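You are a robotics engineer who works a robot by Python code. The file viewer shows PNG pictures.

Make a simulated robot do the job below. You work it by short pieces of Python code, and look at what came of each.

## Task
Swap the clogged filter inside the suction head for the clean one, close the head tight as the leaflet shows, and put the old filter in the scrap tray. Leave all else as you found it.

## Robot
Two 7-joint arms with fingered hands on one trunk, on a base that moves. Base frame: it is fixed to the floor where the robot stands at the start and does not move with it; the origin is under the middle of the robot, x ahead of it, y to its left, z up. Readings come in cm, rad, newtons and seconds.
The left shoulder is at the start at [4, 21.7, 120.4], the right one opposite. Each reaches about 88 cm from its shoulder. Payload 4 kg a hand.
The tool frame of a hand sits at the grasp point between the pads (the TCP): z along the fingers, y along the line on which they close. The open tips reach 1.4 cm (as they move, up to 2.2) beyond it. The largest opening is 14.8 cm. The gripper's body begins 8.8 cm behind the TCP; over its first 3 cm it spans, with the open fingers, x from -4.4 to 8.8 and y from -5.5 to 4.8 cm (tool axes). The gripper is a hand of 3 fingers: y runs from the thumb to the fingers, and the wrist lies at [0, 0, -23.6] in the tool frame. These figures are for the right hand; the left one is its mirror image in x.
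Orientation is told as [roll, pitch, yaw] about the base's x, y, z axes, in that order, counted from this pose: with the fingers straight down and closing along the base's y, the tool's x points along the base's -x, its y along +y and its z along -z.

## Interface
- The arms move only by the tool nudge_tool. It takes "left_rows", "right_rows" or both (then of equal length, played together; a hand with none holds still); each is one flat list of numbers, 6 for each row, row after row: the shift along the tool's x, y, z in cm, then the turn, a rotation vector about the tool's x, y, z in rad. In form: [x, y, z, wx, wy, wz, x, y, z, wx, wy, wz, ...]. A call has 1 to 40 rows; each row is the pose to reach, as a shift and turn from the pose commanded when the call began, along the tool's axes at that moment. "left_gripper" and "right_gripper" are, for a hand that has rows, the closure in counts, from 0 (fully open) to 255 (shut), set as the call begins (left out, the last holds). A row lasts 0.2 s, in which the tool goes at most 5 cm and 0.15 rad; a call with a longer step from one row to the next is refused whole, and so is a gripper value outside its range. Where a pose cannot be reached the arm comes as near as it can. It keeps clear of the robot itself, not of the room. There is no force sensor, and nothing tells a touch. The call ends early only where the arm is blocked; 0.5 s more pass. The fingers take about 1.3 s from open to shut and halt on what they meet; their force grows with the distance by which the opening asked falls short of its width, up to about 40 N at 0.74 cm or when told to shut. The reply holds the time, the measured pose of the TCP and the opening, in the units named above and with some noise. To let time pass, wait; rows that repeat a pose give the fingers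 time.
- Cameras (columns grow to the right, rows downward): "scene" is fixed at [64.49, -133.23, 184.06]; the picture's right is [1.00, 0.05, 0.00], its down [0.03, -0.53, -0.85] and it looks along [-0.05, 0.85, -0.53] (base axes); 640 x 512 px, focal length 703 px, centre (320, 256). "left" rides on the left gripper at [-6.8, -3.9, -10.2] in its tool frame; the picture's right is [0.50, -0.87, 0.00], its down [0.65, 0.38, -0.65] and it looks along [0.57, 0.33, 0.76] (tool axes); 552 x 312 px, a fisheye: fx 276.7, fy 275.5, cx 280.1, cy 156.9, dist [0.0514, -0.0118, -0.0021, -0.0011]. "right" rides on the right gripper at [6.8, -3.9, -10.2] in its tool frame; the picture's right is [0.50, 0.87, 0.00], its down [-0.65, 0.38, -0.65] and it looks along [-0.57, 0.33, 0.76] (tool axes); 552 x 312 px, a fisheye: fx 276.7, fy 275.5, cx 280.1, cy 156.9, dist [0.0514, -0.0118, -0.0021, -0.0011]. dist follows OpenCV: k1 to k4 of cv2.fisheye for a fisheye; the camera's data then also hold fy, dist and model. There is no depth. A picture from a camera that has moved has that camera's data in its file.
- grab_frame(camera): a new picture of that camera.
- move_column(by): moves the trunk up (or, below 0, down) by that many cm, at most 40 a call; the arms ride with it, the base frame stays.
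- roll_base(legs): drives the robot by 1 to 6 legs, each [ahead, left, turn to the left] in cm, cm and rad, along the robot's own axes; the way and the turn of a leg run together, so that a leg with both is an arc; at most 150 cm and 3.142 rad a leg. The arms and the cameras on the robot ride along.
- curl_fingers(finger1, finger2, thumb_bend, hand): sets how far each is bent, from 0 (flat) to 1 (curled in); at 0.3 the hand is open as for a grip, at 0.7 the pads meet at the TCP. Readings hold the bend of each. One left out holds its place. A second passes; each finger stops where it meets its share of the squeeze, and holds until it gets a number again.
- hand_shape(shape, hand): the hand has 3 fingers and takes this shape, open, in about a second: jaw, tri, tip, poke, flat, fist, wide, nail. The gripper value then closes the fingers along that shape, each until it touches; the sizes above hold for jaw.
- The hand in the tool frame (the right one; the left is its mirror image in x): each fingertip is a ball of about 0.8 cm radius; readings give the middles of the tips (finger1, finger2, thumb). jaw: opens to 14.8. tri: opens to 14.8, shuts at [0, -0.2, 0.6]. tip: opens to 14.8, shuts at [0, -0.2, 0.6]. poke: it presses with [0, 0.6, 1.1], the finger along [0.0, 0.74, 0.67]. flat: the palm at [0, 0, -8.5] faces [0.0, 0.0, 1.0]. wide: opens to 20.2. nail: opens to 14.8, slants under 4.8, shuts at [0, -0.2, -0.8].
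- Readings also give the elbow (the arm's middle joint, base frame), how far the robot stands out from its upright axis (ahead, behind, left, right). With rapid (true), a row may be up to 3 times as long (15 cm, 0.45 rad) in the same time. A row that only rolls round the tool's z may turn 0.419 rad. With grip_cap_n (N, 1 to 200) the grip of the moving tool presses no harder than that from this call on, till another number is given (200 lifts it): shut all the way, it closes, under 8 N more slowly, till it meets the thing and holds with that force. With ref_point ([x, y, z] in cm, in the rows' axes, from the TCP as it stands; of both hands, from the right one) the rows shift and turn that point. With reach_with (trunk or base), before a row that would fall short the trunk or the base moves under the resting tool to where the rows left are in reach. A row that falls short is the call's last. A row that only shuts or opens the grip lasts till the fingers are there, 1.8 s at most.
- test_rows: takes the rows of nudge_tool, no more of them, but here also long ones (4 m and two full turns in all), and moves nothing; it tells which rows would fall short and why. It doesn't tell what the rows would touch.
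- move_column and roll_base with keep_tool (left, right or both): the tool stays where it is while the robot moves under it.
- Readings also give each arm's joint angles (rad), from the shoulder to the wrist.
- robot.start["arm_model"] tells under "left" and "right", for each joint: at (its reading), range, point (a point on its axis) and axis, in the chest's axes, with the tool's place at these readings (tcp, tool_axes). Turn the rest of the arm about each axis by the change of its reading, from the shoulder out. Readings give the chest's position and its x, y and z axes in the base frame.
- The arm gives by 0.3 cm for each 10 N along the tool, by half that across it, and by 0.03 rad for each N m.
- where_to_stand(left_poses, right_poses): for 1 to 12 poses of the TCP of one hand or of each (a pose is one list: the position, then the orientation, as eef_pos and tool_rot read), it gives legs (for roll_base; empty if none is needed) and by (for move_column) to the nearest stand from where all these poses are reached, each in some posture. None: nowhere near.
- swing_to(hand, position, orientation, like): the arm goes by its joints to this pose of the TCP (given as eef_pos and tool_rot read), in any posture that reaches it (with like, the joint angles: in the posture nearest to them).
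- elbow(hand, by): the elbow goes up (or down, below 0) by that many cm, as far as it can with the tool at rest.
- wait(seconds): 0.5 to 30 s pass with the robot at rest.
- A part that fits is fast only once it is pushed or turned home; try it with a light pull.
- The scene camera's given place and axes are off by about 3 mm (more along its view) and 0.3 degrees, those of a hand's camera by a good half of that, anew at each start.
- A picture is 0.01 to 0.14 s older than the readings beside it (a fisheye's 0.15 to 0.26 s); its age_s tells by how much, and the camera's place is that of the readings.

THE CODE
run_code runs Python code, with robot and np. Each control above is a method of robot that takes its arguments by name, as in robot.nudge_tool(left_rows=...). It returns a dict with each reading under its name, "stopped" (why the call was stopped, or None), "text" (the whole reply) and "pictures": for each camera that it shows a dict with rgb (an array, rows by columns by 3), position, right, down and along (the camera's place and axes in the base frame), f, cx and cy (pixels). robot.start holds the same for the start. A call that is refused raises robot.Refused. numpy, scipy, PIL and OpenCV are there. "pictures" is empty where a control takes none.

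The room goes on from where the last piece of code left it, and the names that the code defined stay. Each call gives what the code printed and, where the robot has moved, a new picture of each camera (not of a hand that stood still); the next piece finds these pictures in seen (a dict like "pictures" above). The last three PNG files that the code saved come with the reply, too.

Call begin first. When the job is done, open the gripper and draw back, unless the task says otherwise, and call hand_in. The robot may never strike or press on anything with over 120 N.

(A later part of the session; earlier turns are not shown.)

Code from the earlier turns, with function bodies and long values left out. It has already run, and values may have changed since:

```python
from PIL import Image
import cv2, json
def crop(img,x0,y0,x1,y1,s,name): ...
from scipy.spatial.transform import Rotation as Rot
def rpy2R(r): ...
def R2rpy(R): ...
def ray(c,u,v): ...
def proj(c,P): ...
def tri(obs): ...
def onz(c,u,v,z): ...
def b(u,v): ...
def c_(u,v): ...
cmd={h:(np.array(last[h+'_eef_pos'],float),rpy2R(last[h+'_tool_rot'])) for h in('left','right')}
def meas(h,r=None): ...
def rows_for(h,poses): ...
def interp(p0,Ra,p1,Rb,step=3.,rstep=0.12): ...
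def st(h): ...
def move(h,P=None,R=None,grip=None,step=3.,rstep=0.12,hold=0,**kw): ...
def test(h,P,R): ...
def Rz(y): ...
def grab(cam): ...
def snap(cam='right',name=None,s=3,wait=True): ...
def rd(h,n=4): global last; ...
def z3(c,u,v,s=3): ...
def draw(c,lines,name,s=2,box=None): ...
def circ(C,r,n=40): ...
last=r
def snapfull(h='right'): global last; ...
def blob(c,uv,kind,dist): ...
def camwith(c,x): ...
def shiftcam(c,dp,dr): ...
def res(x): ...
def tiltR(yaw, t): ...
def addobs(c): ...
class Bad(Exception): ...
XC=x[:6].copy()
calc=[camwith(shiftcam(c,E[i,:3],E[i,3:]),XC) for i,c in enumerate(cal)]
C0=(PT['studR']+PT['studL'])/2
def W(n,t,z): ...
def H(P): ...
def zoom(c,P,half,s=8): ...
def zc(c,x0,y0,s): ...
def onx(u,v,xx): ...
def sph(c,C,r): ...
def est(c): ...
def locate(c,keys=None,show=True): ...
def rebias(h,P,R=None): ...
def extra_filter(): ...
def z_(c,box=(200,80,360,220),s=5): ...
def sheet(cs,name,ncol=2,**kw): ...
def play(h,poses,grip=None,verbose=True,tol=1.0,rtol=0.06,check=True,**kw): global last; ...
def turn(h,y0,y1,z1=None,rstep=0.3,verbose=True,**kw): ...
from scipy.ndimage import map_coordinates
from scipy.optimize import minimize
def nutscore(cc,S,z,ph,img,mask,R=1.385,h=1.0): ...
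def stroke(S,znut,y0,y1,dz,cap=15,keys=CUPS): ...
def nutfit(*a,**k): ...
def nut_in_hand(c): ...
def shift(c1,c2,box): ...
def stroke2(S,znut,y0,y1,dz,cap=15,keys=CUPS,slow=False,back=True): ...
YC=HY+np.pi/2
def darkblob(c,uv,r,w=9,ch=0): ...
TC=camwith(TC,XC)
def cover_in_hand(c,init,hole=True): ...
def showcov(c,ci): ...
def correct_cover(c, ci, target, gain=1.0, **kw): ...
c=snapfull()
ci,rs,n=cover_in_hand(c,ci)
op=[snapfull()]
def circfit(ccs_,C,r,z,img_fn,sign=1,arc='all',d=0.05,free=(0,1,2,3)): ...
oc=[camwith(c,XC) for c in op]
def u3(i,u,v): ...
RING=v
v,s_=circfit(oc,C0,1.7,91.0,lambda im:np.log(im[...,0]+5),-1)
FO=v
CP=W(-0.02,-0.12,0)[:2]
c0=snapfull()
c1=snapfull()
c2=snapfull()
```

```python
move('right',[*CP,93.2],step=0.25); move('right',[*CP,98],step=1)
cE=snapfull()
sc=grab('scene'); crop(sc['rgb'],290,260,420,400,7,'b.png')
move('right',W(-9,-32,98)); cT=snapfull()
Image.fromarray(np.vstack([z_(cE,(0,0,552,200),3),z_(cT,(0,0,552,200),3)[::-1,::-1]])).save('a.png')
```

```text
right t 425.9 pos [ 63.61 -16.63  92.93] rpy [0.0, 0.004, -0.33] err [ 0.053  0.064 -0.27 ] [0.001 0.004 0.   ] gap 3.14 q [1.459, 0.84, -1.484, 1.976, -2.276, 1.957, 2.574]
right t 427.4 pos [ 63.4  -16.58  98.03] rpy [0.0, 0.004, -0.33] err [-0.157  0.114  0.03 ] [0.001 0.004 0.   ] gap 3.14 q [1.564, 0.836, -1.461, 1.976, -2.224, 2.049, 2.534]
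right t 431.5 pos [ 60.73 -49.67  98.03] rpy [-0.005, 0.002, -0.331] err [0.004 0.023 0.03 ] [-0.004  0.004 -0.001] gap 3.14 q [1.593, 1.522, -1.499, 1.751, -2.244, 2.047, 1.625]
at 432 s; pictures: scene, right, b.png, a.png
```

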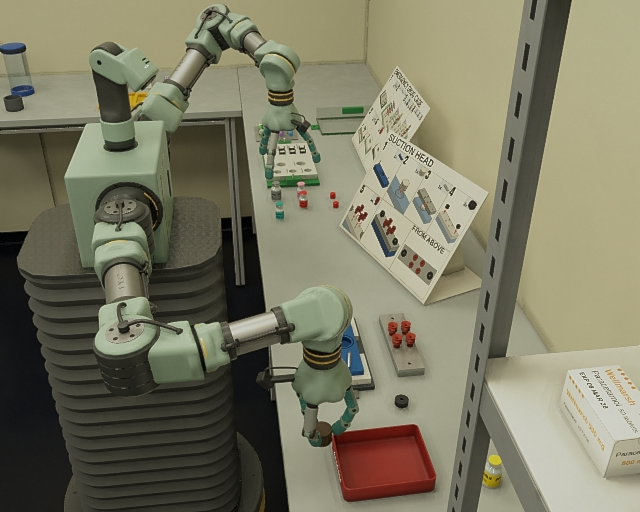

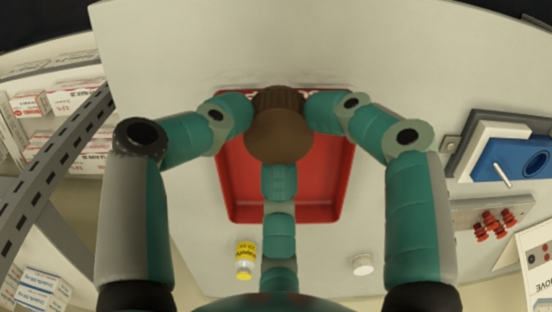

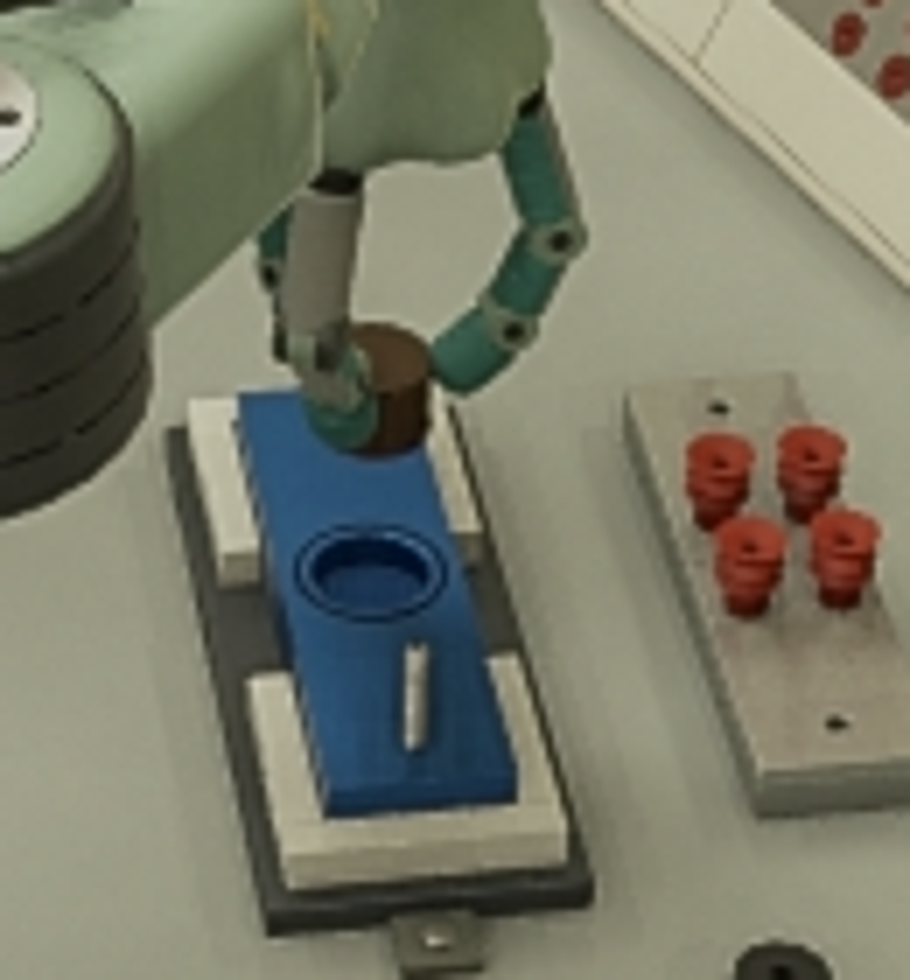

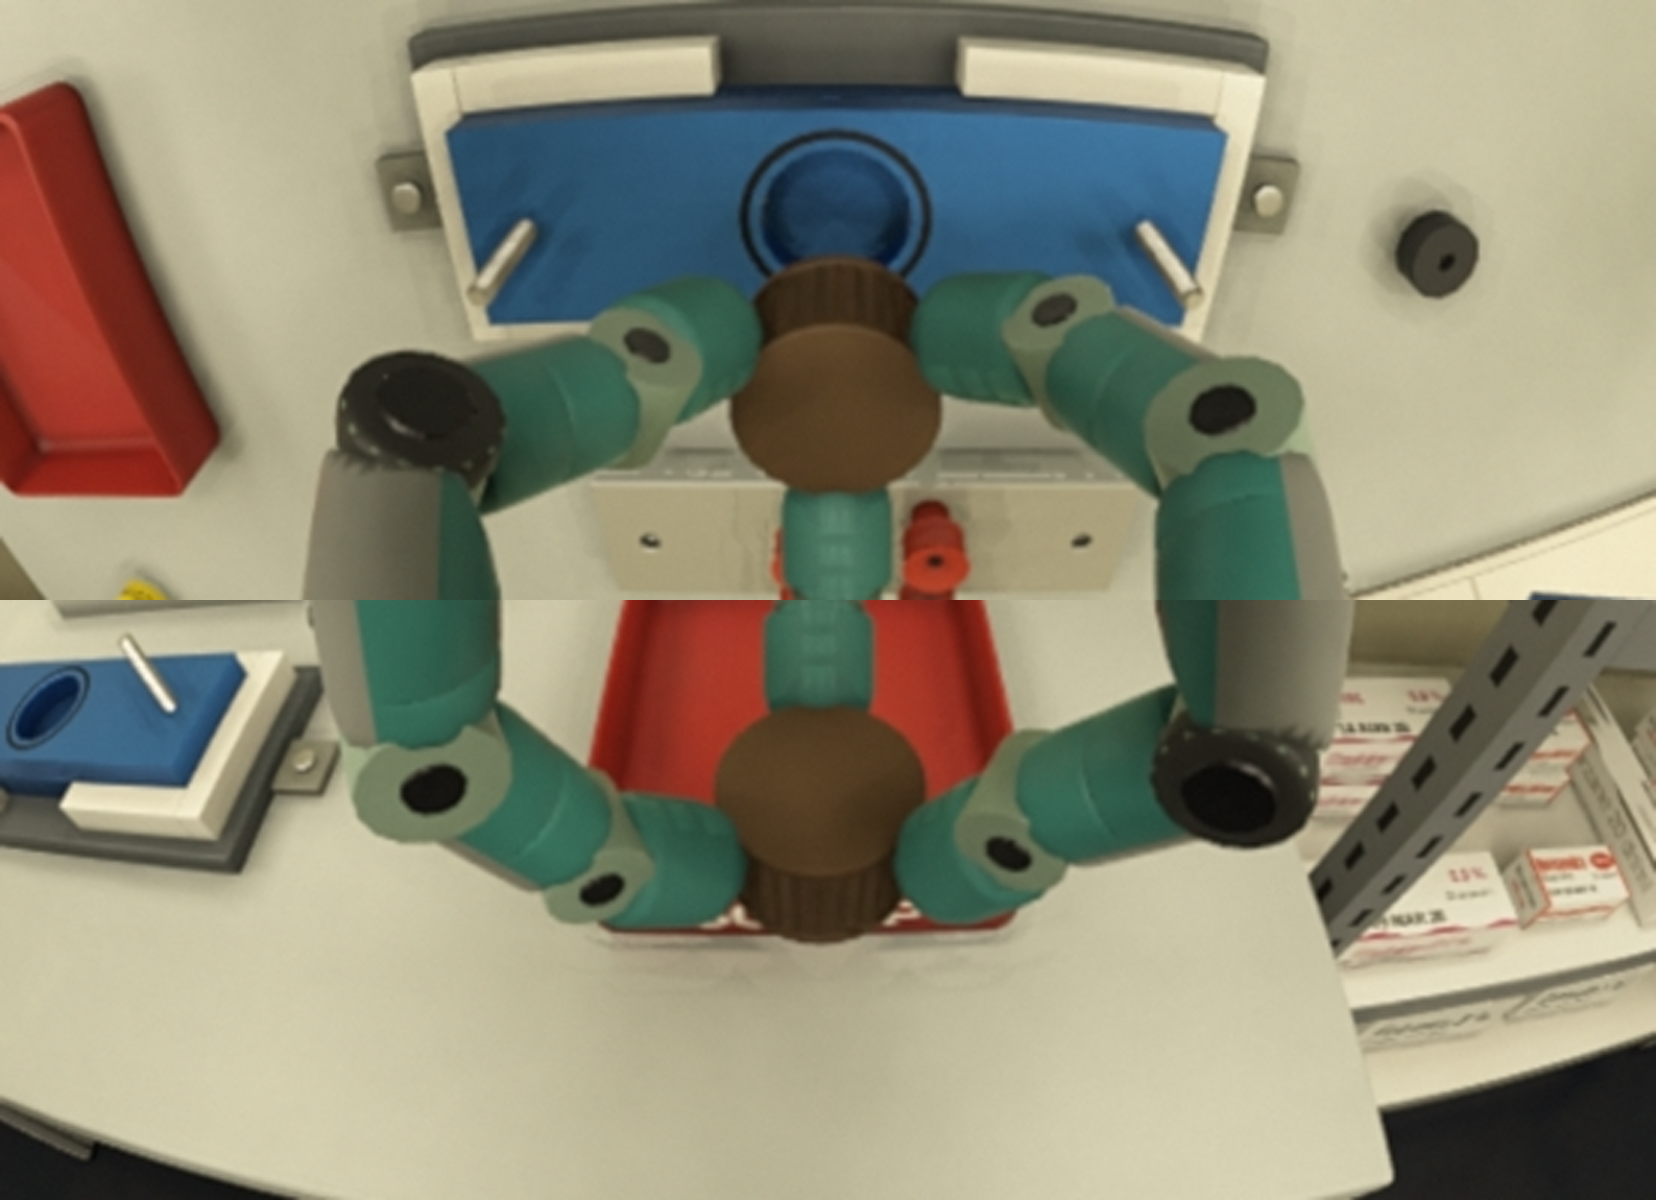

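```python
PO=W(-1,-19,0)[:2]
move('right',[*PO,96]); move('right',[*PO,89.4],step=1)
def filt_in_hand(c,fn,z0=0.3,r=1.68):
    d=dict(TC); d['rgb']=c['rgb']; im=cv2.GaussianBlur(fn(c['rgb'].astype(float)),(0,0),0.7)
    return None
cs=[snapfull()]
for z in (89.0,88.8,88.6,88.4):
    move('right',[*PO,z],verbose=False); c=snapfull(); cs.append(c); e=est(c); print(z,(e[0]+e[1])/2,'bg',shift(cs[-2],c,(370,0,500,70)),'filter',shift(cs[0],c,(258,80,300,172)))
    if (e[0][2]+e[1][2])/2>z+0.17: break
sheet([cs[0],cs[-1]],'a.png',2,box=(200,50,360,220),s=4)
```

```text
right t 433.8 pos [ 66.08 -35.44  96.05] rpy [-0.005, 0.002, -0.331] err [-0.061 -0.018  0.05 ] [-0.004  0.004 -0.001] gap 3.15 q [1.532, 1.213, -1.51, 1.808, -2.218, 1.953, 2.04]
right t 435.7 pos [ 66.18 -35.49  89.42] rpy [-0.005, 0.003, -0.331] err [ 0.039 -0.068  0.02 ] [-0.004  0.004 -0.001] gap 3.15 q [1.363, 1.203, -1.503, 1.791, -2.222, 1.768, 2.126]
89.0 [ 66.141 -35.402  89.039] bg [1.9  4.86] filter [-0.05 -0.14]
88.8 [ 66.046 -35.332  88.994] bg [0.71 1.26] filter [-0.06 -0.16]
at 438 s; pictures: scene, right, a.png
```

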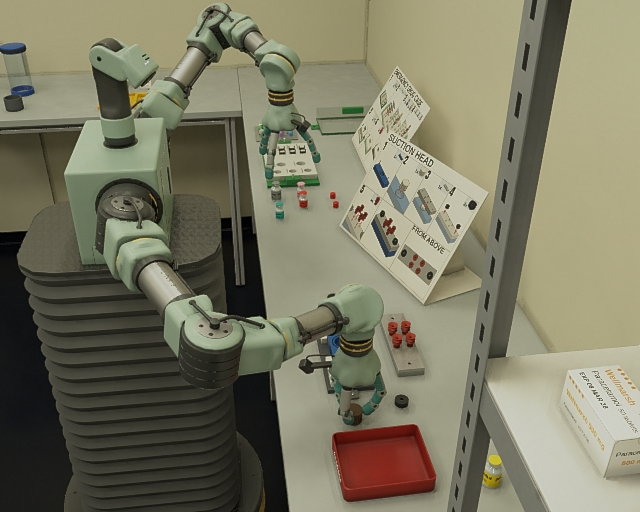

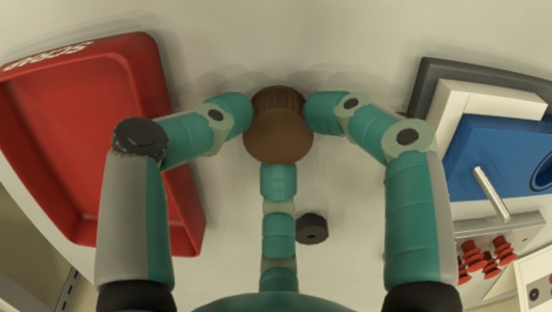

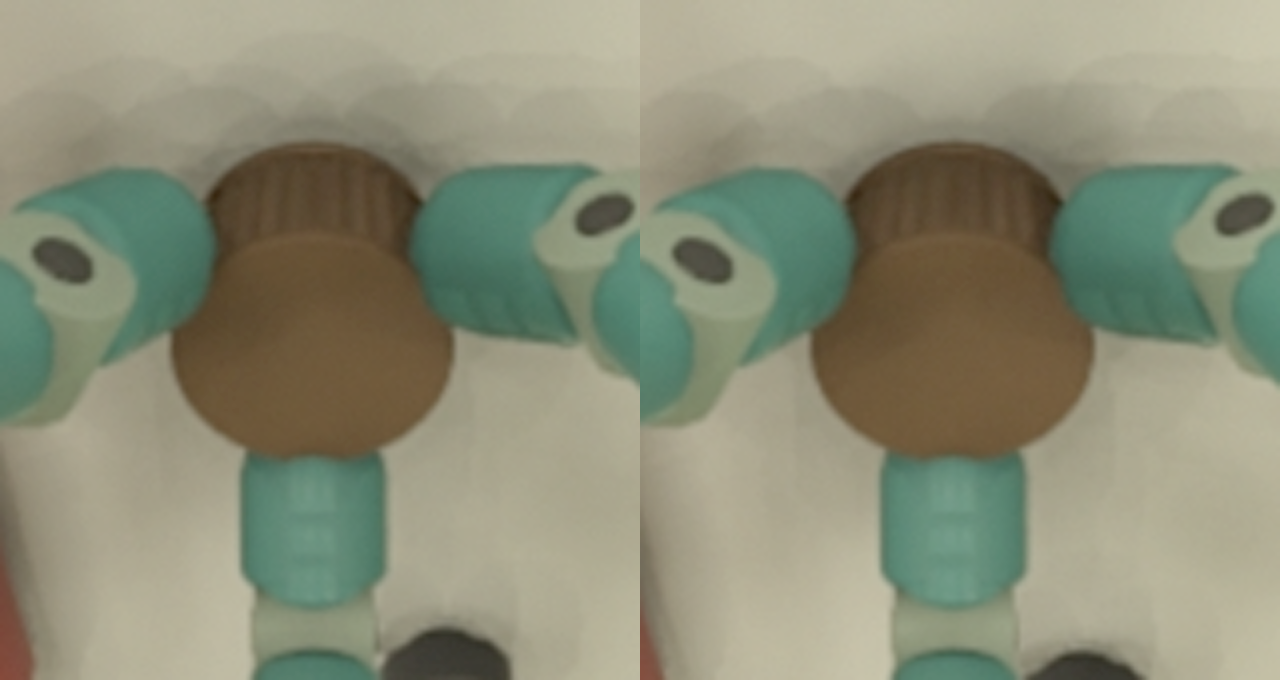

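```python
for z in (88.6,88.4):
    move('right',[*PO,z],verbose=False); c=snapfull(); cs.append(c); e=est(c); print(z,(e[0]+e[1])/2,'bg',shift(cs[-2],c,(410,40,540,130)),'filter',shift(cs[0],c,(258,80,300,172)))
    if (e[0][2]+e[1][2])/2>z+0.25: break
```

```text
88.6 [ 66.021 -35.4    88.705] bg [1.68 1.4 ] filter [ 0.95 -1.64]
88.4 [ 66.025 -35.402  88.672] bg [0.66 0.44] filter [ 0.28 -0.12]
at 441 s; pictures: scene
```

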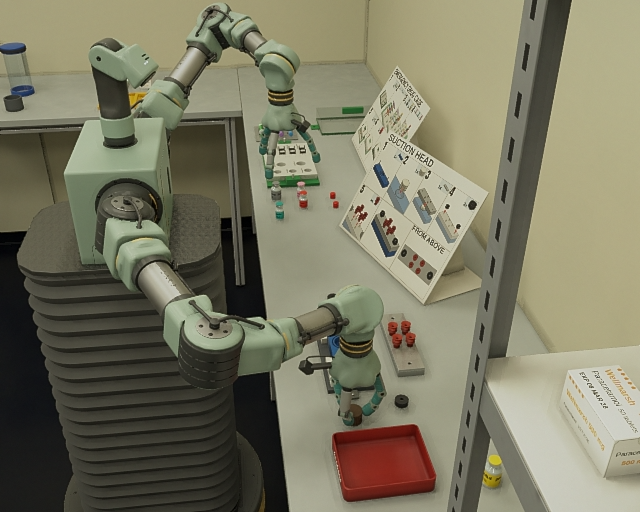

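```python
move('right',[*PO,88.6]); move('right',grip=168,hold=2); move('right',[*PO,92],step=1); cO=snapfull(); move('right',[*PO,98])
FN=W(25.5,-17.7,0)[:2]
def lean(yaw,t): return Rot.from_rotvec(np.array([-0.08,-1,0])*t).as_matrix()@Rz(yaw)
for t in (0,0.1,0.2,0.25,0.3,0.35):
    print(t,end=' '); test('right',[*FN,88.4],lean(-0.33,t))
print(last['chest position'],last['right_elbow'])
```

```text
right t 441.0 pos [ 65.99 -35.41  88.6 ] rpy [-0.003, 0.002, -0.331] err [-0.151  0.012  0.   ] [-0.002  0.003 -0.001] gap 3.13 q [1.342, 1.199, -1.501, 1.785, -2.224, 1.745, 2.136]
right t 442.6 pos [ 66.13 -35.46  88.5 ] rpy [-0.005, 0.002, -0.331] err [-0.011 -0.038 -0.1  ] [-0.004  0.004 -0.001] gap 5.1 q [1.34, 1.201, -1.501, 1.785, -2.224, 1.742, 2.138]
right t 443.9 pos [ 65.98 -35.45  92.04] rpy [-0.003, 0.002, -0.331] err [-0.161 -0.028  0.04 ] [-0.002  0.003 -0.001] gap 5.1 q [1.417, 1.211, -1.491, 1.808, -2.225, 1.843, 2.094]
right t 445.3 pos [ 66.03 -35.31  97.81] rpy [-0.005, 0.002, -0.331] err [-0.111  0.112 -0.19 ] [-0.004  0.004 -0.001] gap 5.1 q [1.555, 1.213, -1.478, 1.815, -2.236, 2.023, 2.011]
0 right hand would fall short: row 1 (row 1: the arm is stretched; short by 5.9 cm and 0.0 rad; no clear posture reaches the last pose from here; it does with the base 20.0 cm ahead and 0.0 to the left; it does with the tool turned by [-0.175, -0.489, 0.0] rad about the base axes; with reach_with the robot looks for a place from which the rows are in reach)
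right fingertips at the last pose, as now bent (base frame): [[89.7, -26.8, 87.8], [95.2, -28.6, 87.8], [90.8, -32.4, 87.9]]
0.1 right hand would fall short: row 1 (row 1: the arm is stretched; short by 3.7 cm and 0.017 rad; no clear posture reaches the last pose from here; it does with the base 10.0 cm ahead and 0.0 to the left; it does with the tool turned by [0.227, -0.471, 0.035] rad about the base axes; with reach_with the robot looks for a place from which the rows are in reach)
right fingertips at the last pose, as now bent (base frame): [[89.7, -26.8, 87.5], [95.2, -28.6, 88.1], [90.9, -32.4, 87.8]]
0.2 right hand would fall short: row 1 (row 1: the arm is stretched; short by 1.1 cm and 0.0 rad; no clear posture reaches the last pose from here; it does with the base 10.0 cm ahead and 0.0 to the left; it does with the tool turned by [-0.087, -0.244, -0.017] rad about the base axes; with reach_with the robot looks for a place from which the rows are in reach)
right fingertips at the last pose, as now bent (base frame): [[89.8, -26.8, 87.3], [95.2, -28.6, 88.4], [90.9, -32.4, 87.7]]
0.25 every row is in reach
right fingertips at the last pose, as now bent (base frame): [[89.9, -26.8, 87.2], [95.2, -28.6, 88.6], [90.9, -32.4, 87.7]]
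0.3 every row is in reach
right fingertips at the last pose, as now bent (base frame): [[89.9, -26.8, 87.1], [95.2, -28.6, 88.8], [91.0, -32.4, 87.7]]
0.35 every row is in reach
right fingertips at the last pose, as now bent (base frame): [[90.0, -26.8, 87.0], [95.2, -28.6, 88.9], [91.0, -32.4, 87.6]]
[15.18, -2.29, 119.49] [43.78, -52.45, 119.63]
at 445 s; pictures: scene, right
```

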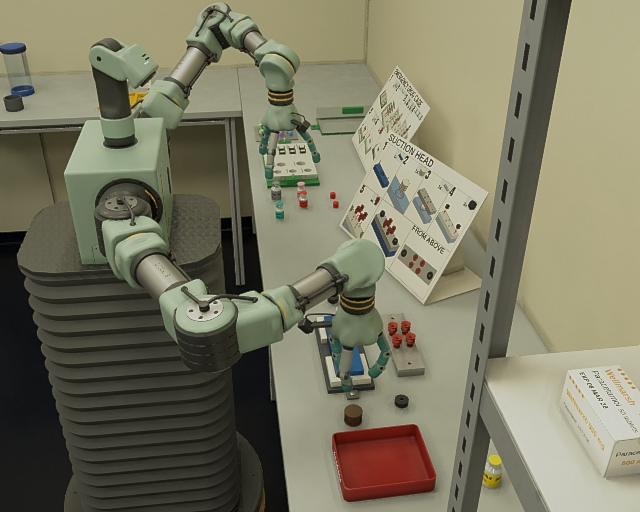

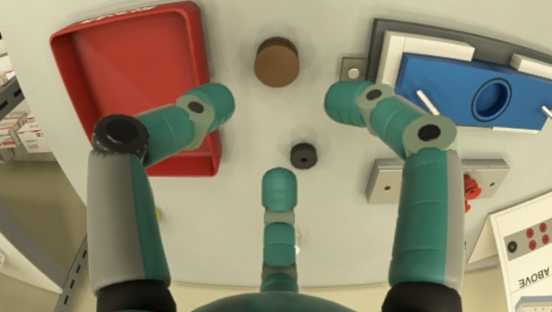

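```python
sc=grab('scene')
bx,by,bh=last['robot x, y, heading']; print(bx,by,bh)
def rsq(a,b,r,z,bx=14.5,by=-2.3,bh=0.185):
    pts=[]
    for sx,sy,a0 in ((1,1,0),(-1,1,90),(-1,-1,180),(1,-1,270)):
        for t in np.radians(np.linspace(a0,a0+90,8)): pts.append([sx*(a-r)+r*np.cos(t),sy*(b-r)+r*np.sin(t)])
    pts.append(pts[0]); pts=np.array(pts); c_,s_=np.cos(bh),np.sin(bh)
    return np.c_[bx+pts[:,0]*c_-pts[:,1]*s_,by+pts[:,0]*s_+pts[:,1]*c_,np.full(len(pts),z)]
cbe=calc[3]
print([H(onz(cbe,u-552,v-312,85.95)) for u,v in [(700,565),(850,500),(950,455),(1090,385)]])
draw(sc,[(rsq(20,20,8,106),(255,0,0)),(rsq(20,20,8,86),(255,255,0)),(rsq(20,20,8,30),(0,255,0)),([W(-14.7,-40,85.95),W(-14.7,60,85.95)],(255,0,255))],'a.png',3,(0,150,340,512))
```

```text
14.38 -2.34 0.184
[array([-11.468,  34.473,  85.95 ]), array([-14.575,   1.812,  85.95 ]), array([-16.202, -11.211,  85.95 ]), array([-18.596, -30.546,  85.95 ])]
at 445 s; pictures: a.png
```

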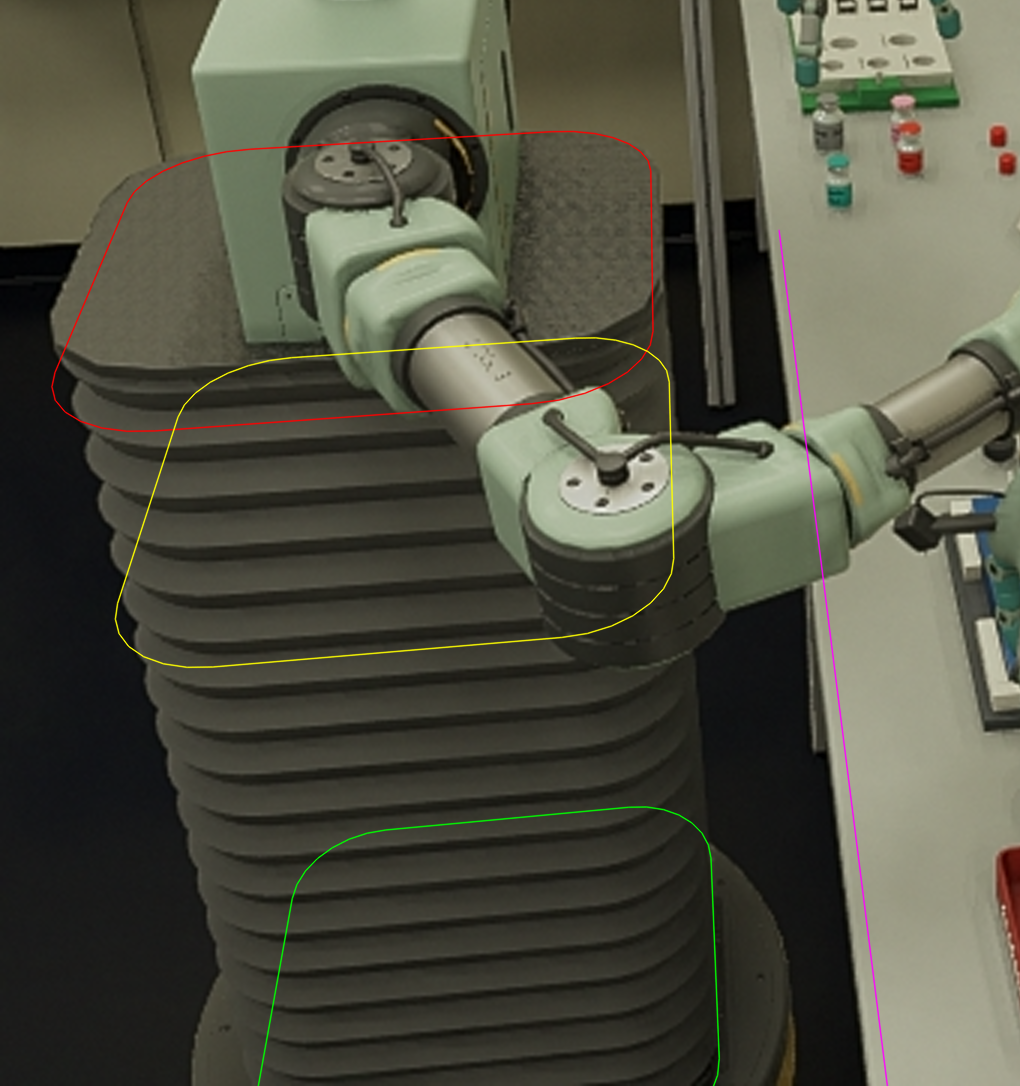

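```python
r=robot.roll_base(legs=[[0,-2.5,0.16],[4.5,-0.7,0]],keep_tool='right'); last=r; print(r['stopped'],r['robot x, y, heading'],r['chest position'],r['right_eef_pos'],r['right_tool_rot'],r['left_eef_pos'])
cmd['left']=meas('left')
st('right')
for z in (88.4,95): test('right',[*FN,z],Rz(-0.33))
```

```text
None [19.79, -3.87, 0.347] [20.22, -3.85, 119.52] [66.01, -35.32, 98.03] [-0.004, -0.002, -0.329] [47.16, 29.38, 112.04]
right t 448.6 pos [ 66.01 -35.32  98.03] rpy [-0.004, -0.002, -0.329] err [-0.131  0.102  0.03 ] [-0.004 -0.001  0.001] gap 5.1 q [1.503, 1.55, -1.424, 2.14, -2.197, 2.009, 2.171]
every row is in reach
right fingertips at the last pose, as now bent (base frame): [[89.6, -26.5, 87.8], [95.2, -28.3, 87.8], [90.8, -32.1, 87.9]]
every row is in reach
right fingertips at the last pose, as now bent (base frame): [[89.6, -26.5, 94.4], [95.2, -28.3, 94.4], [90.8, -32.1, 94.5]]
at 449 s; pictures: scene, left
```

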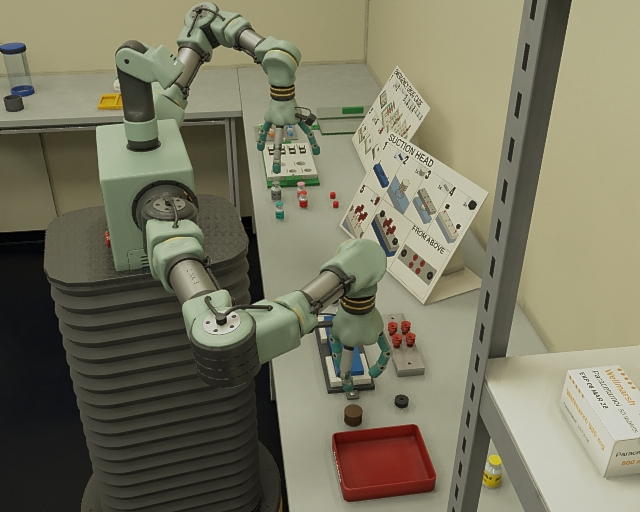

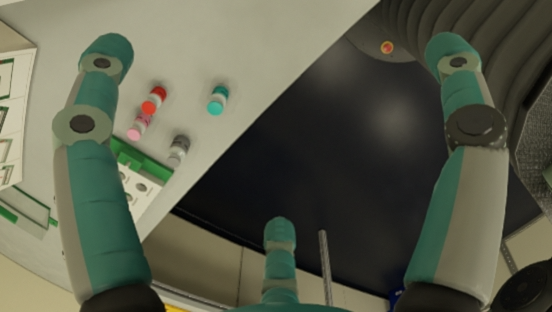

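```python
move('right',[*FN,94],grip=120); f1=snapfull()
turn('right',-0.33,1.3); f2=snapfull()
turn('right',1.3,2.8); f3=snapfull()
fc=[camwith(c,XC) for c in (f1,f2,f3)]
v,s_=circfit(fc,FN,1.68,88.35,lambda im:np.log(im[...,2]+5),-1); print(v,s_)
ims=[]
for c in fc:
    draw(c,[(circ(v[:3],v[3]),(255,0,0))],'t.png',6,(230,30,330,140)); ims.append(np.array(Image.open('t.png')))
Image.fromarray(np.hstack(ims)).save('a.png')
import os; os.remove('t.png')
```

```text
right t 451.0 pos [ 91.95 -29.03  93.95] rpy [-0.004, 0.004, -0.327] err [ 0.025  0.136 -0.05 ] [-0.002  0.005  0.003] gap 7.81 q [1.499, 0.827, -1.471, 0.881, -2.258, 1.918, 1.676]
right t 453.1 pos [ 91.97 -29.    93.94] rpy [0.003, 0.007, 1.302] err [ 0.045  0.166 -0.06 ] [-0.006  0.005  0.002] gap 7.81 q [1.574, 0.824, -1.658, 0.878, -2.094, 1.827, 0.093]
right t 455.7 pos [ 91.97 -28.99  93.8 ] rpy [0.002, -0.001, 2.797] err [ 0.045  0.176 -0.2  ] [-0.002  0.002 -0.003] gap 7.81 q [1.627, 0.822, -1.787, 0.883, -1.972, 1.756, -1.374]
[ 91.728 -29.216  88.563   1.736] 0.5541823189798969
at 456 s; pictures: scene, right, a.png
```

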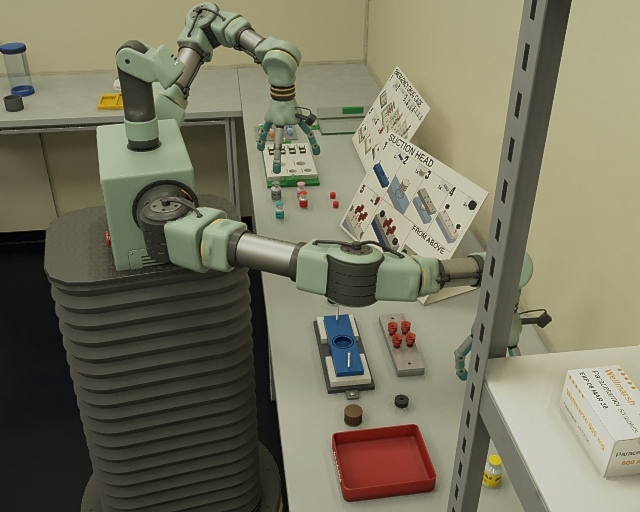

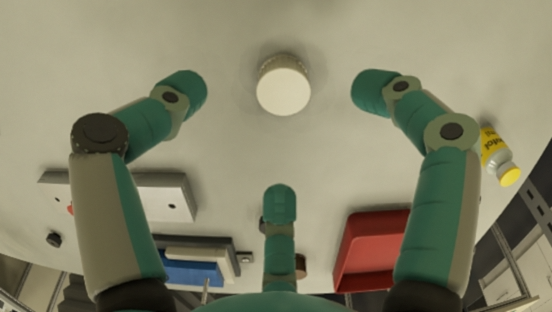

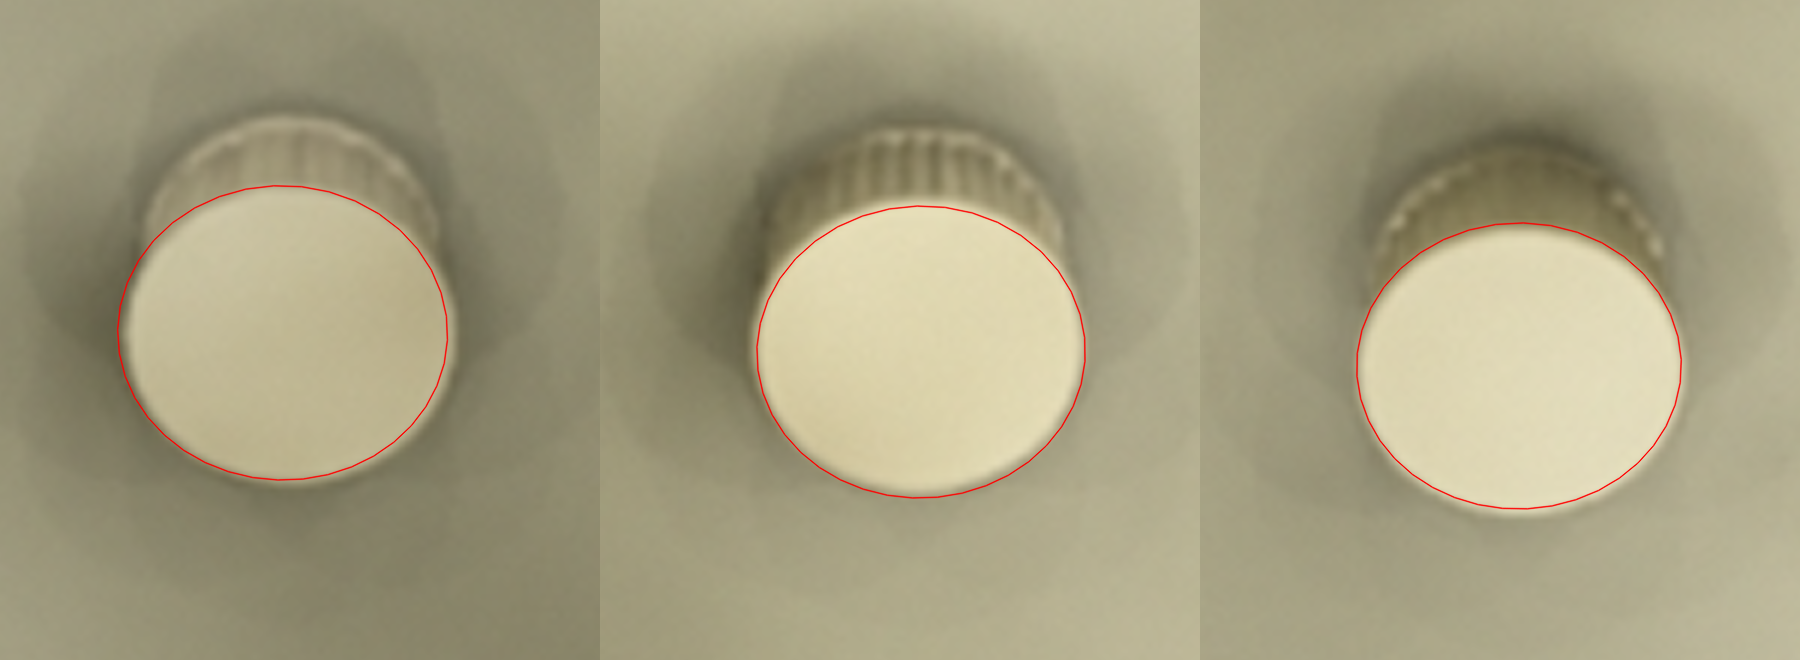

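```python
FN=v[:2].copy()
turn('right',2.8,-0.33)
rebias('right',cmd['right'][0]+[0.03,0.12,-0.05])
move('right',[*FN,91],grip=150,hold=1); move('right',[*FN,88.78],step=0.5)
c0n=snapfull(); print(est(c0n))
move('right',grip=255,hold=3,grip_cap_n=10); c1n=snapfull(); print(c1n['F'],est(c1n))
move('right',[*FN,90],step=0.4); c2n=snapfull(); print(c2n['F'],est(c2n))
sheet([c0n,c1n,c2n,c1,cE,cs[0]],'a.png',3,box=(210,60,350,200),s=4)
```

```text
right t 459.7 pos [ 91.99 -28.97  93.98] rpy [-0.002, 0.007, -0.329] err [ 0.065  0.196 -0.02 ] [0.    0.007 0.001] gap 7.81 q [1.517, 0.829, -1.515, 0.881, -2.215, 1.895, 1.691]
right t 460.7 pos [ 91.6  -28.99  91.09] rpy [-0.001, 0.006, -0.323] err [-0.128  0.226  0.09 ] [0.001 0.006 0.007] gap 5.72 q [1.456, 0.834, -1.492, 0.894, -2.204, 1.834, 1.723]
right t 462.1 pos [ 91.63 -29.19  88.91] rpy [-0.001, 0.006, -0.323] err [-0.098  0.026  0.13 ] [0.001 0.006 0.007] gap 6.05 q [1.41, 0.824, -1.478, 0.873, -2.194, 1.787, 1.731]
(array([ 91.62, -29.18,  88.92]), array([ 91.635, -29.19 ,  88.965]))
right t 464.7 pos [ 91.5  -29.12  88.91] rpy [-0.001, 0.006, -0.323] err [-0.228  0.096  0.13 ] [0.001 0.006 0.007] gap 3.14 q [1.408, 0.824, -1.477, 0.876, -2.194, 1.785, 1.735]
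[[ 1.87  0.94  0.66]
 [-2.07  1.16  0.56]
 [ 0.02 -2.3   0.51]] (array([ 91.5 , -29.13,  88.91]), array([ 91.555, -29.12 ,  88.885]))
right t 466.4 pos [ 91.49 -29.15  89.94] rpy [-0.001, 0.006, -0.323] err [-0.238  0.066 -0.06 ] [0.001 0.006 0.007] gap 3.14 q [1.431, 0.831, -1.485, 0.885, -2.199, 1.81, 1.728]
[[ 1.87  0.94  0.66]
 [-2.07  1.16  0.56]
 [ 0.02 -2.3   0.51]] (array([ 91.49, -29.15,  89.96]), array([ 91.565, -29.11 ,  90.095]))
at 467 s; pictures: scene, right, a.png
```

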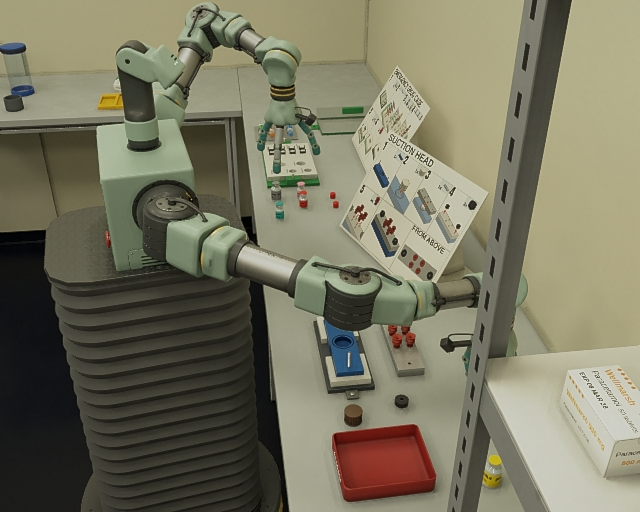

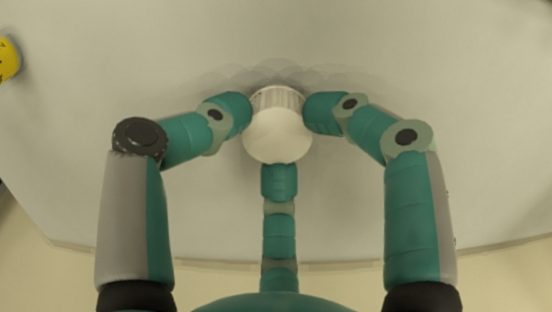

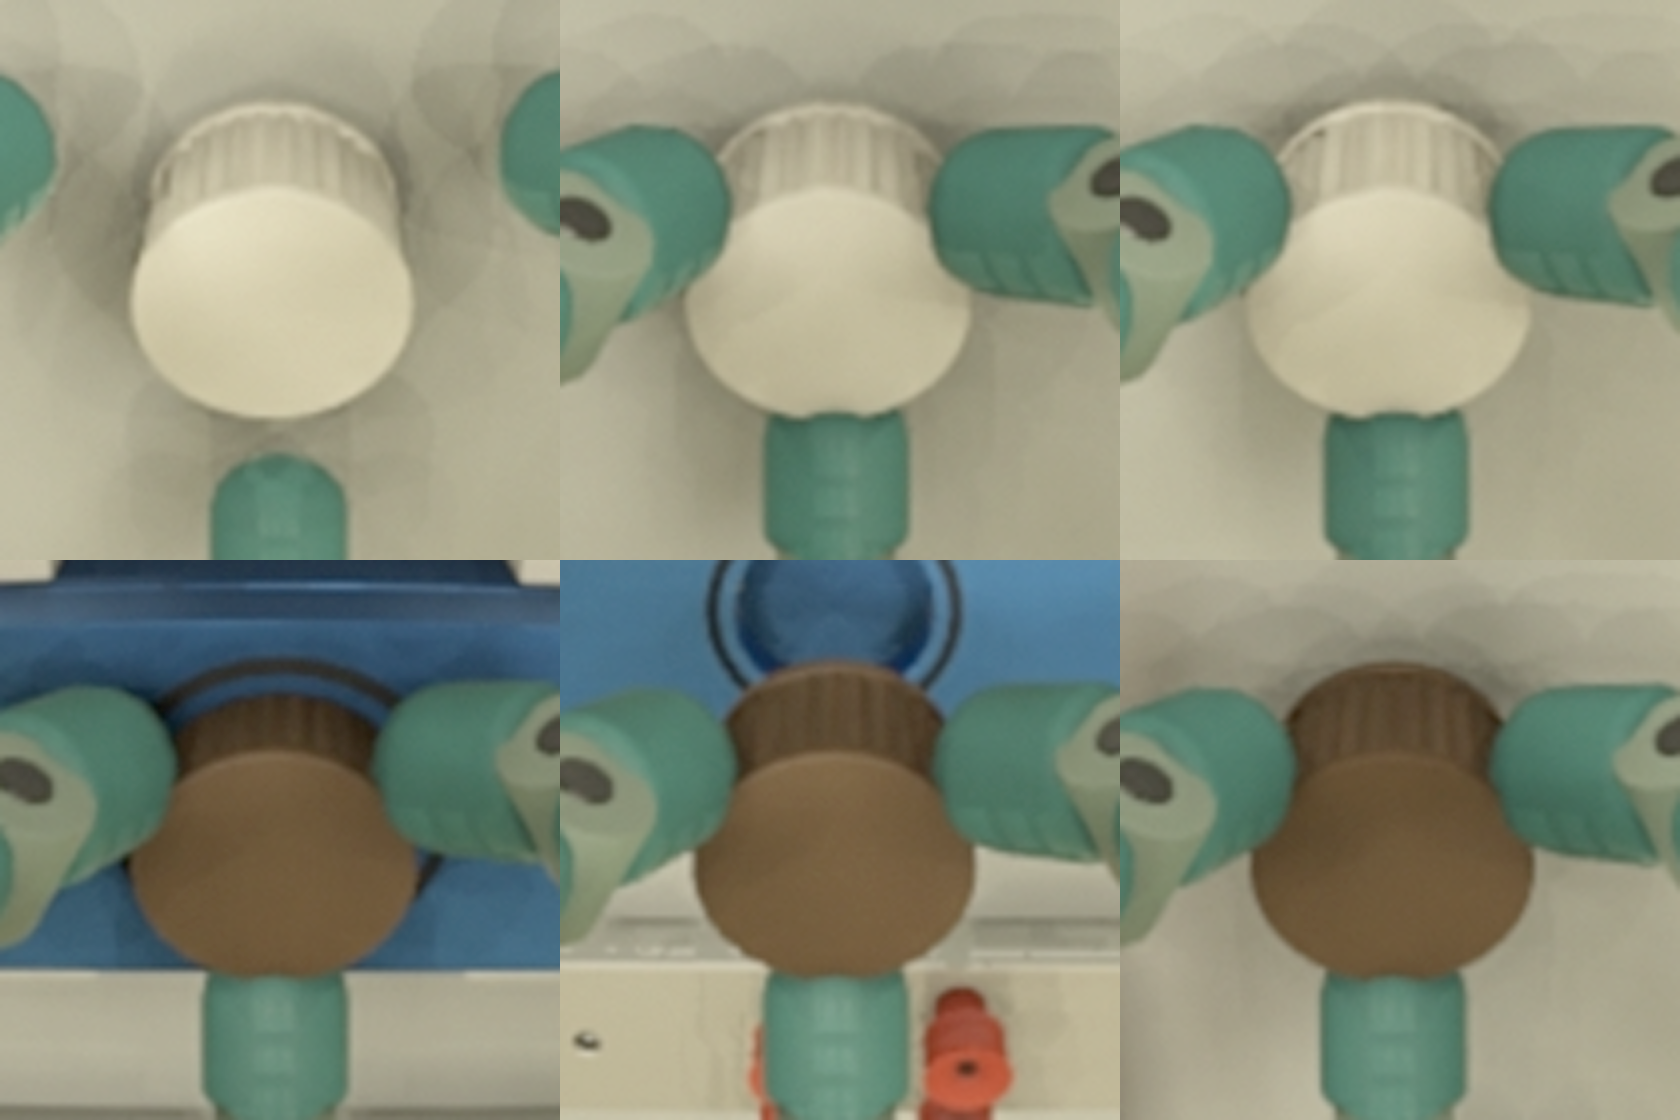

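```python
move('right',[*FN,97],step=1.5); move('right',W(3,-5,99))
r=robot.roll_base(legs=[[-4.5,0.7,0],[0,2.5,-0.16]],keep_tool='right'); last=r; print(r['stopped'],r['robot x, y, heading'],r['chest position']); cmd['left']=meas('left'); st('right')
move('right',[*CP,97])
c=snapfull(); print(est(c))
move('right',[*CP,94.2],step=1); c2=snapfull(); print(est(c2))
sheet([c,c2],'a.png',2,box=(200,30,360,200),s=5)
```

```text
right t 468.4 pos [ 91.58 -28.97  97.09] rpy [-0.001, 0.005, -0.325] err [-0.148  0.246  0.09 ] [0.001 0.005 0.005] gap 3.18 q [1.583, 0.845, -1.543, 0.915, -2.227, 1.96, 1.672]
right t 470.9 pos [ 67.34 -20.86  99.09] rpy [-0.001, 0.005, -0.325] err [-0.1    0.059  0.09 ] [0.001 0.005 0.005] gap 3.13 q [1.503, 1.155, -1.367, 2.171, -2.232, 2.105, 2.538]
None [14.66, -2.49, 0.188] [15.08, -2.35, 119.39]
right t 474.1 pos [ 67.39 -20.79  99.07] rpy [-0.002, 0.001, -0.331] err [-0.05   0.129  0.07 ] [-0.002  0.002 -0.001] gap 3.13 q [1.546, 0.895, -1.426, 1.836, -2.271, 2.093, 2.318]
right t 476.0 pos [ 63.44 -16.7   97.07] rpy [-0.002, -0.001, -0.331] err [-0.117 -0.006  0.07 ] [-0.002 -0.    -0.001] gap 3.19 q [1.475, 0.84, -1.395, 1.986, -2.302, 2.089, 2.519]
(array([ 63.45, -16.7 ,  97.03]), array([ 63.472, -16.638,  97.035]))
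right t 477.6 pos [ 63.42 -16.66  94.16] rpy [-0.002, 0.001, -0.331] err [-0.137  0.034 -0.04 ] [-0.002  0.002 -0.001] gap 3.25 q [1.41, 0.841, -1.403, 1.983, -2.335, 2.037, 2.538]
(array([ 63.41, -16.65,  94.17]), array([ 63.532, -16.728,  94.165]))
at 478 s; pictures: scene, right, left, a.png
```

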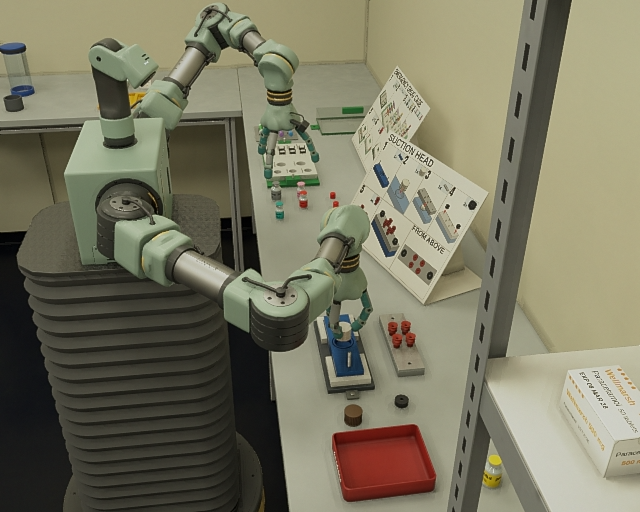

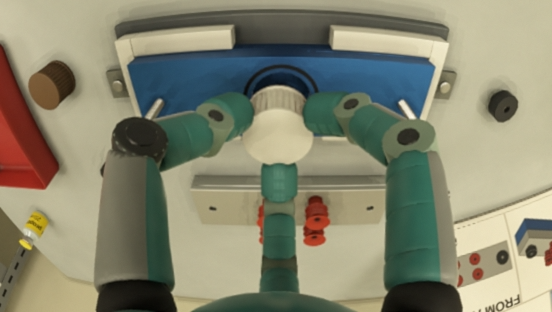

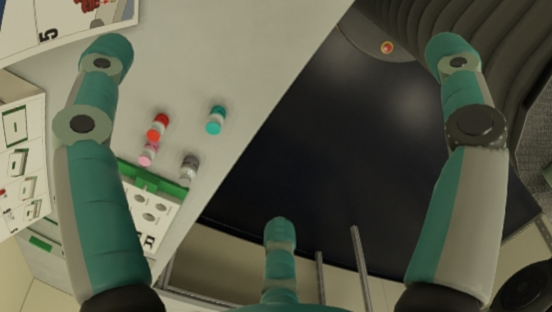

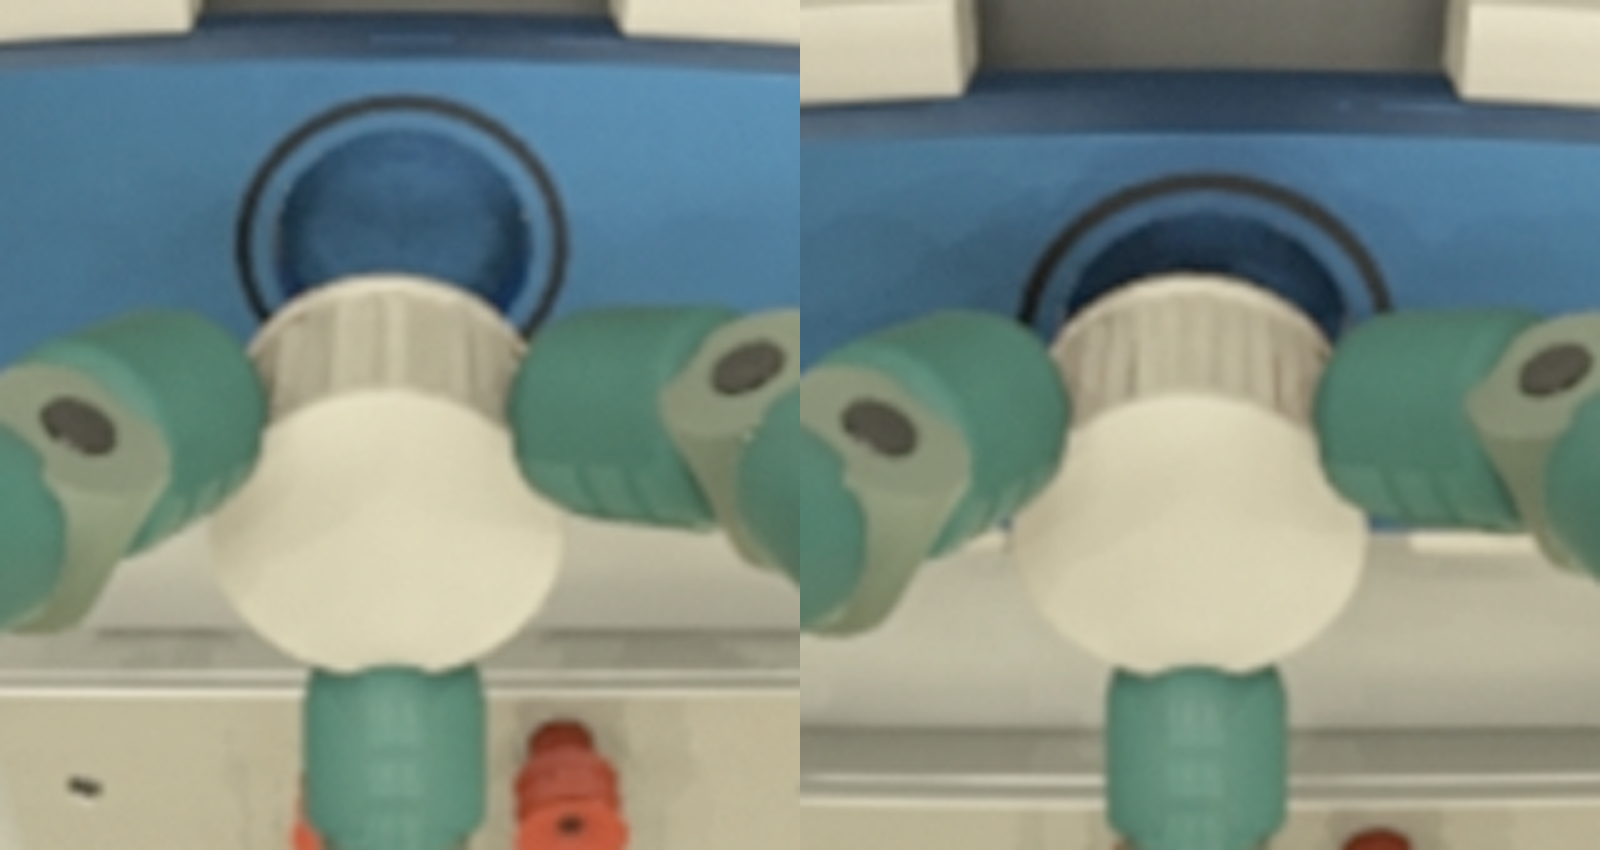

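```python
def toolfit(c,xy,z,r,fn,sign,amax=1.0,d=0.04,free=(0,1),a0=None):
    im=cv2.GaussianBlur(fn(c['rgb'].astype(float)),(0,0),0.6); rgb=c['rgb'].astype(float)
    a=(-0.5236 if a0 is None else a0)+np.linspace(-amax,amax,50); nn=np.c_[np.cos(a),np.sin(a),0*a]
    def sc_(x):
        v=np.array([xy[0],xy[1],z,r],float); v[list(free)]+=x
        f=lambda rr:(lambda u:map_coordinates(im,[u[:,1],u[:,0]],order=3,mode='nearest',prefilter=False))(proj(TC,v[:3]+nn*rr))
        e=(f(v[3]+3*d)+f(v[3]-3*d))/2-f(v[3]) if sign==0 else sign*(f(v[3]+d)-f(v[3]-d))
        return -e.mean()
    n=len(free); g_=[np.array([i,j]+[0]*(n-2)) for i in np.arange(-.3,.31,.06) for j in np.arange(-.3,.31,.06)]
    x0=min(g_,key=sc_)
    s=minimize(sc_,x0,method='Nelder-Mead',options=dict(initial_simplex=x0+np.r_[np.zeros((1,n)),np.eye(n)*0.05],xatol=1e-3,fatol=1e-6))
    v=np.array([xy[0],xy[1],z,r],float); v[list(free)]+=s.x; return v
def tz(c): e=est(c); return (e[0][2]+e[1][2])/2
lb=lambda im:np.log(im[...,2]+5); lr=lambda im:np.log(im[...,0]+5)
print('old filter seated: ring',toolfit(c0,(0,0),tz(c0)-89.8,2.23,lb,0,1.6,free=(0,1,3)))
print('ring',toolfit(c,(0,0),tz(c)-89.8,2.23,lb,0,1.7,free=(0,1,3)),toolfit(c2,(0,0),tz(c2)-89.8,2.23,lb,0,1.1,free=(0,1,3)))
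print('pocket',toolfit(c,(0,0),tz(c)-89.76,1.78,lb,1,1.5,free=(0,1,3)))
print('filter bottom',[toolfit(q,(0,0),2.85,1.72,lr,-1,1.0) for q in (c,c2)],[toolfit(q,(0,0),2.85,1.72,lr,-1,1.0,free=(0,1,3)) for q in (c,c2)])
print('filter top (before grip)',toolfit(c0n,(0,0),tz(c0n)-88.55,1.72,lb,-1,3.1,free=(0,1,2)))
```

```text
old filter seated: ring [0.011 0.085 1.631 2.209]
ring [-0.046  0.118  7.233  2.206] [-0.014  0.167  4.368  2.212]
pocket [0.002 0.1   7.273 1.763]
filter bottom [array([-0.048, -0.051,  2.85 ,  1.72 ]), array([-0.026, -0.022,  2.85 ,  1.72 ])] [array([-0.083, -0.032,  2.85 ,  1.755]), array([-0.067,  0.002,  2.85 ,  1.763])]
filter top (before grip) [ 0.083 -0.08   0.223  1.72 ]
at 478 s; pictures: none, as the robot has not moved
```

```python
def tshift(dx,dy,z=None,**kw):
    P=cmd['right'][0]+cmd['right'][1]@np.array([dx,dy,0.]); P[2]=cmd['right'][0][2] if z is None else z
    return move('right',P,**kw)
tshift(0.0,0.18,93.05,step=0.4)
for i in range(3):
    c=snapfull(); rg=toolfit(c,(0,0),tz(c)-89.8,2.21,lb,0,0.9); fb=toolfit(c,(0,0),2.87,1.72,lr,-1,0.95); d=rg[:2]-fb[:2]; print(rg,fb,d)
    if np.linalg.norm(d)<0.06: break
    tshift(*d*0.9)
sheet([c],'a.png',1,box=(220,50,340,180),s=8)
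```

```text
right t 479.0 pos [ 63.49 -16.43  93.01] rpy [-0.002, -0.001, -0.331] err [-0.125  0.093 -0.04 ] [-0.002 -0.    -0.001] gap 3.25 q [1.386, 0.833, -1.407, 1.976, -2.349, 2.018, 2.548]
[ 0.011 -0.099  3.255  2.21 ] [-0.038 -0.022  2.87   1.72 ] [ 0.049 -0.077]
right t 480.1 pos [ 63.53 -16.5   93.11] rpy [-0.002, -0.001, -0.331] err [-0.021  0.075  0.06 ] [-0.002 -0.    -0.001] gap 3.25 q [1.386, 0.836, -1.405, 1.979, -2.349, 2.018, 2.548]
[-0.02   0.027  3.27   2.21 ] [-0.031 -0.018  2.87   1.72 ] [0.011 0.045]
at 481 s; pictures: scene, right, a.png
```

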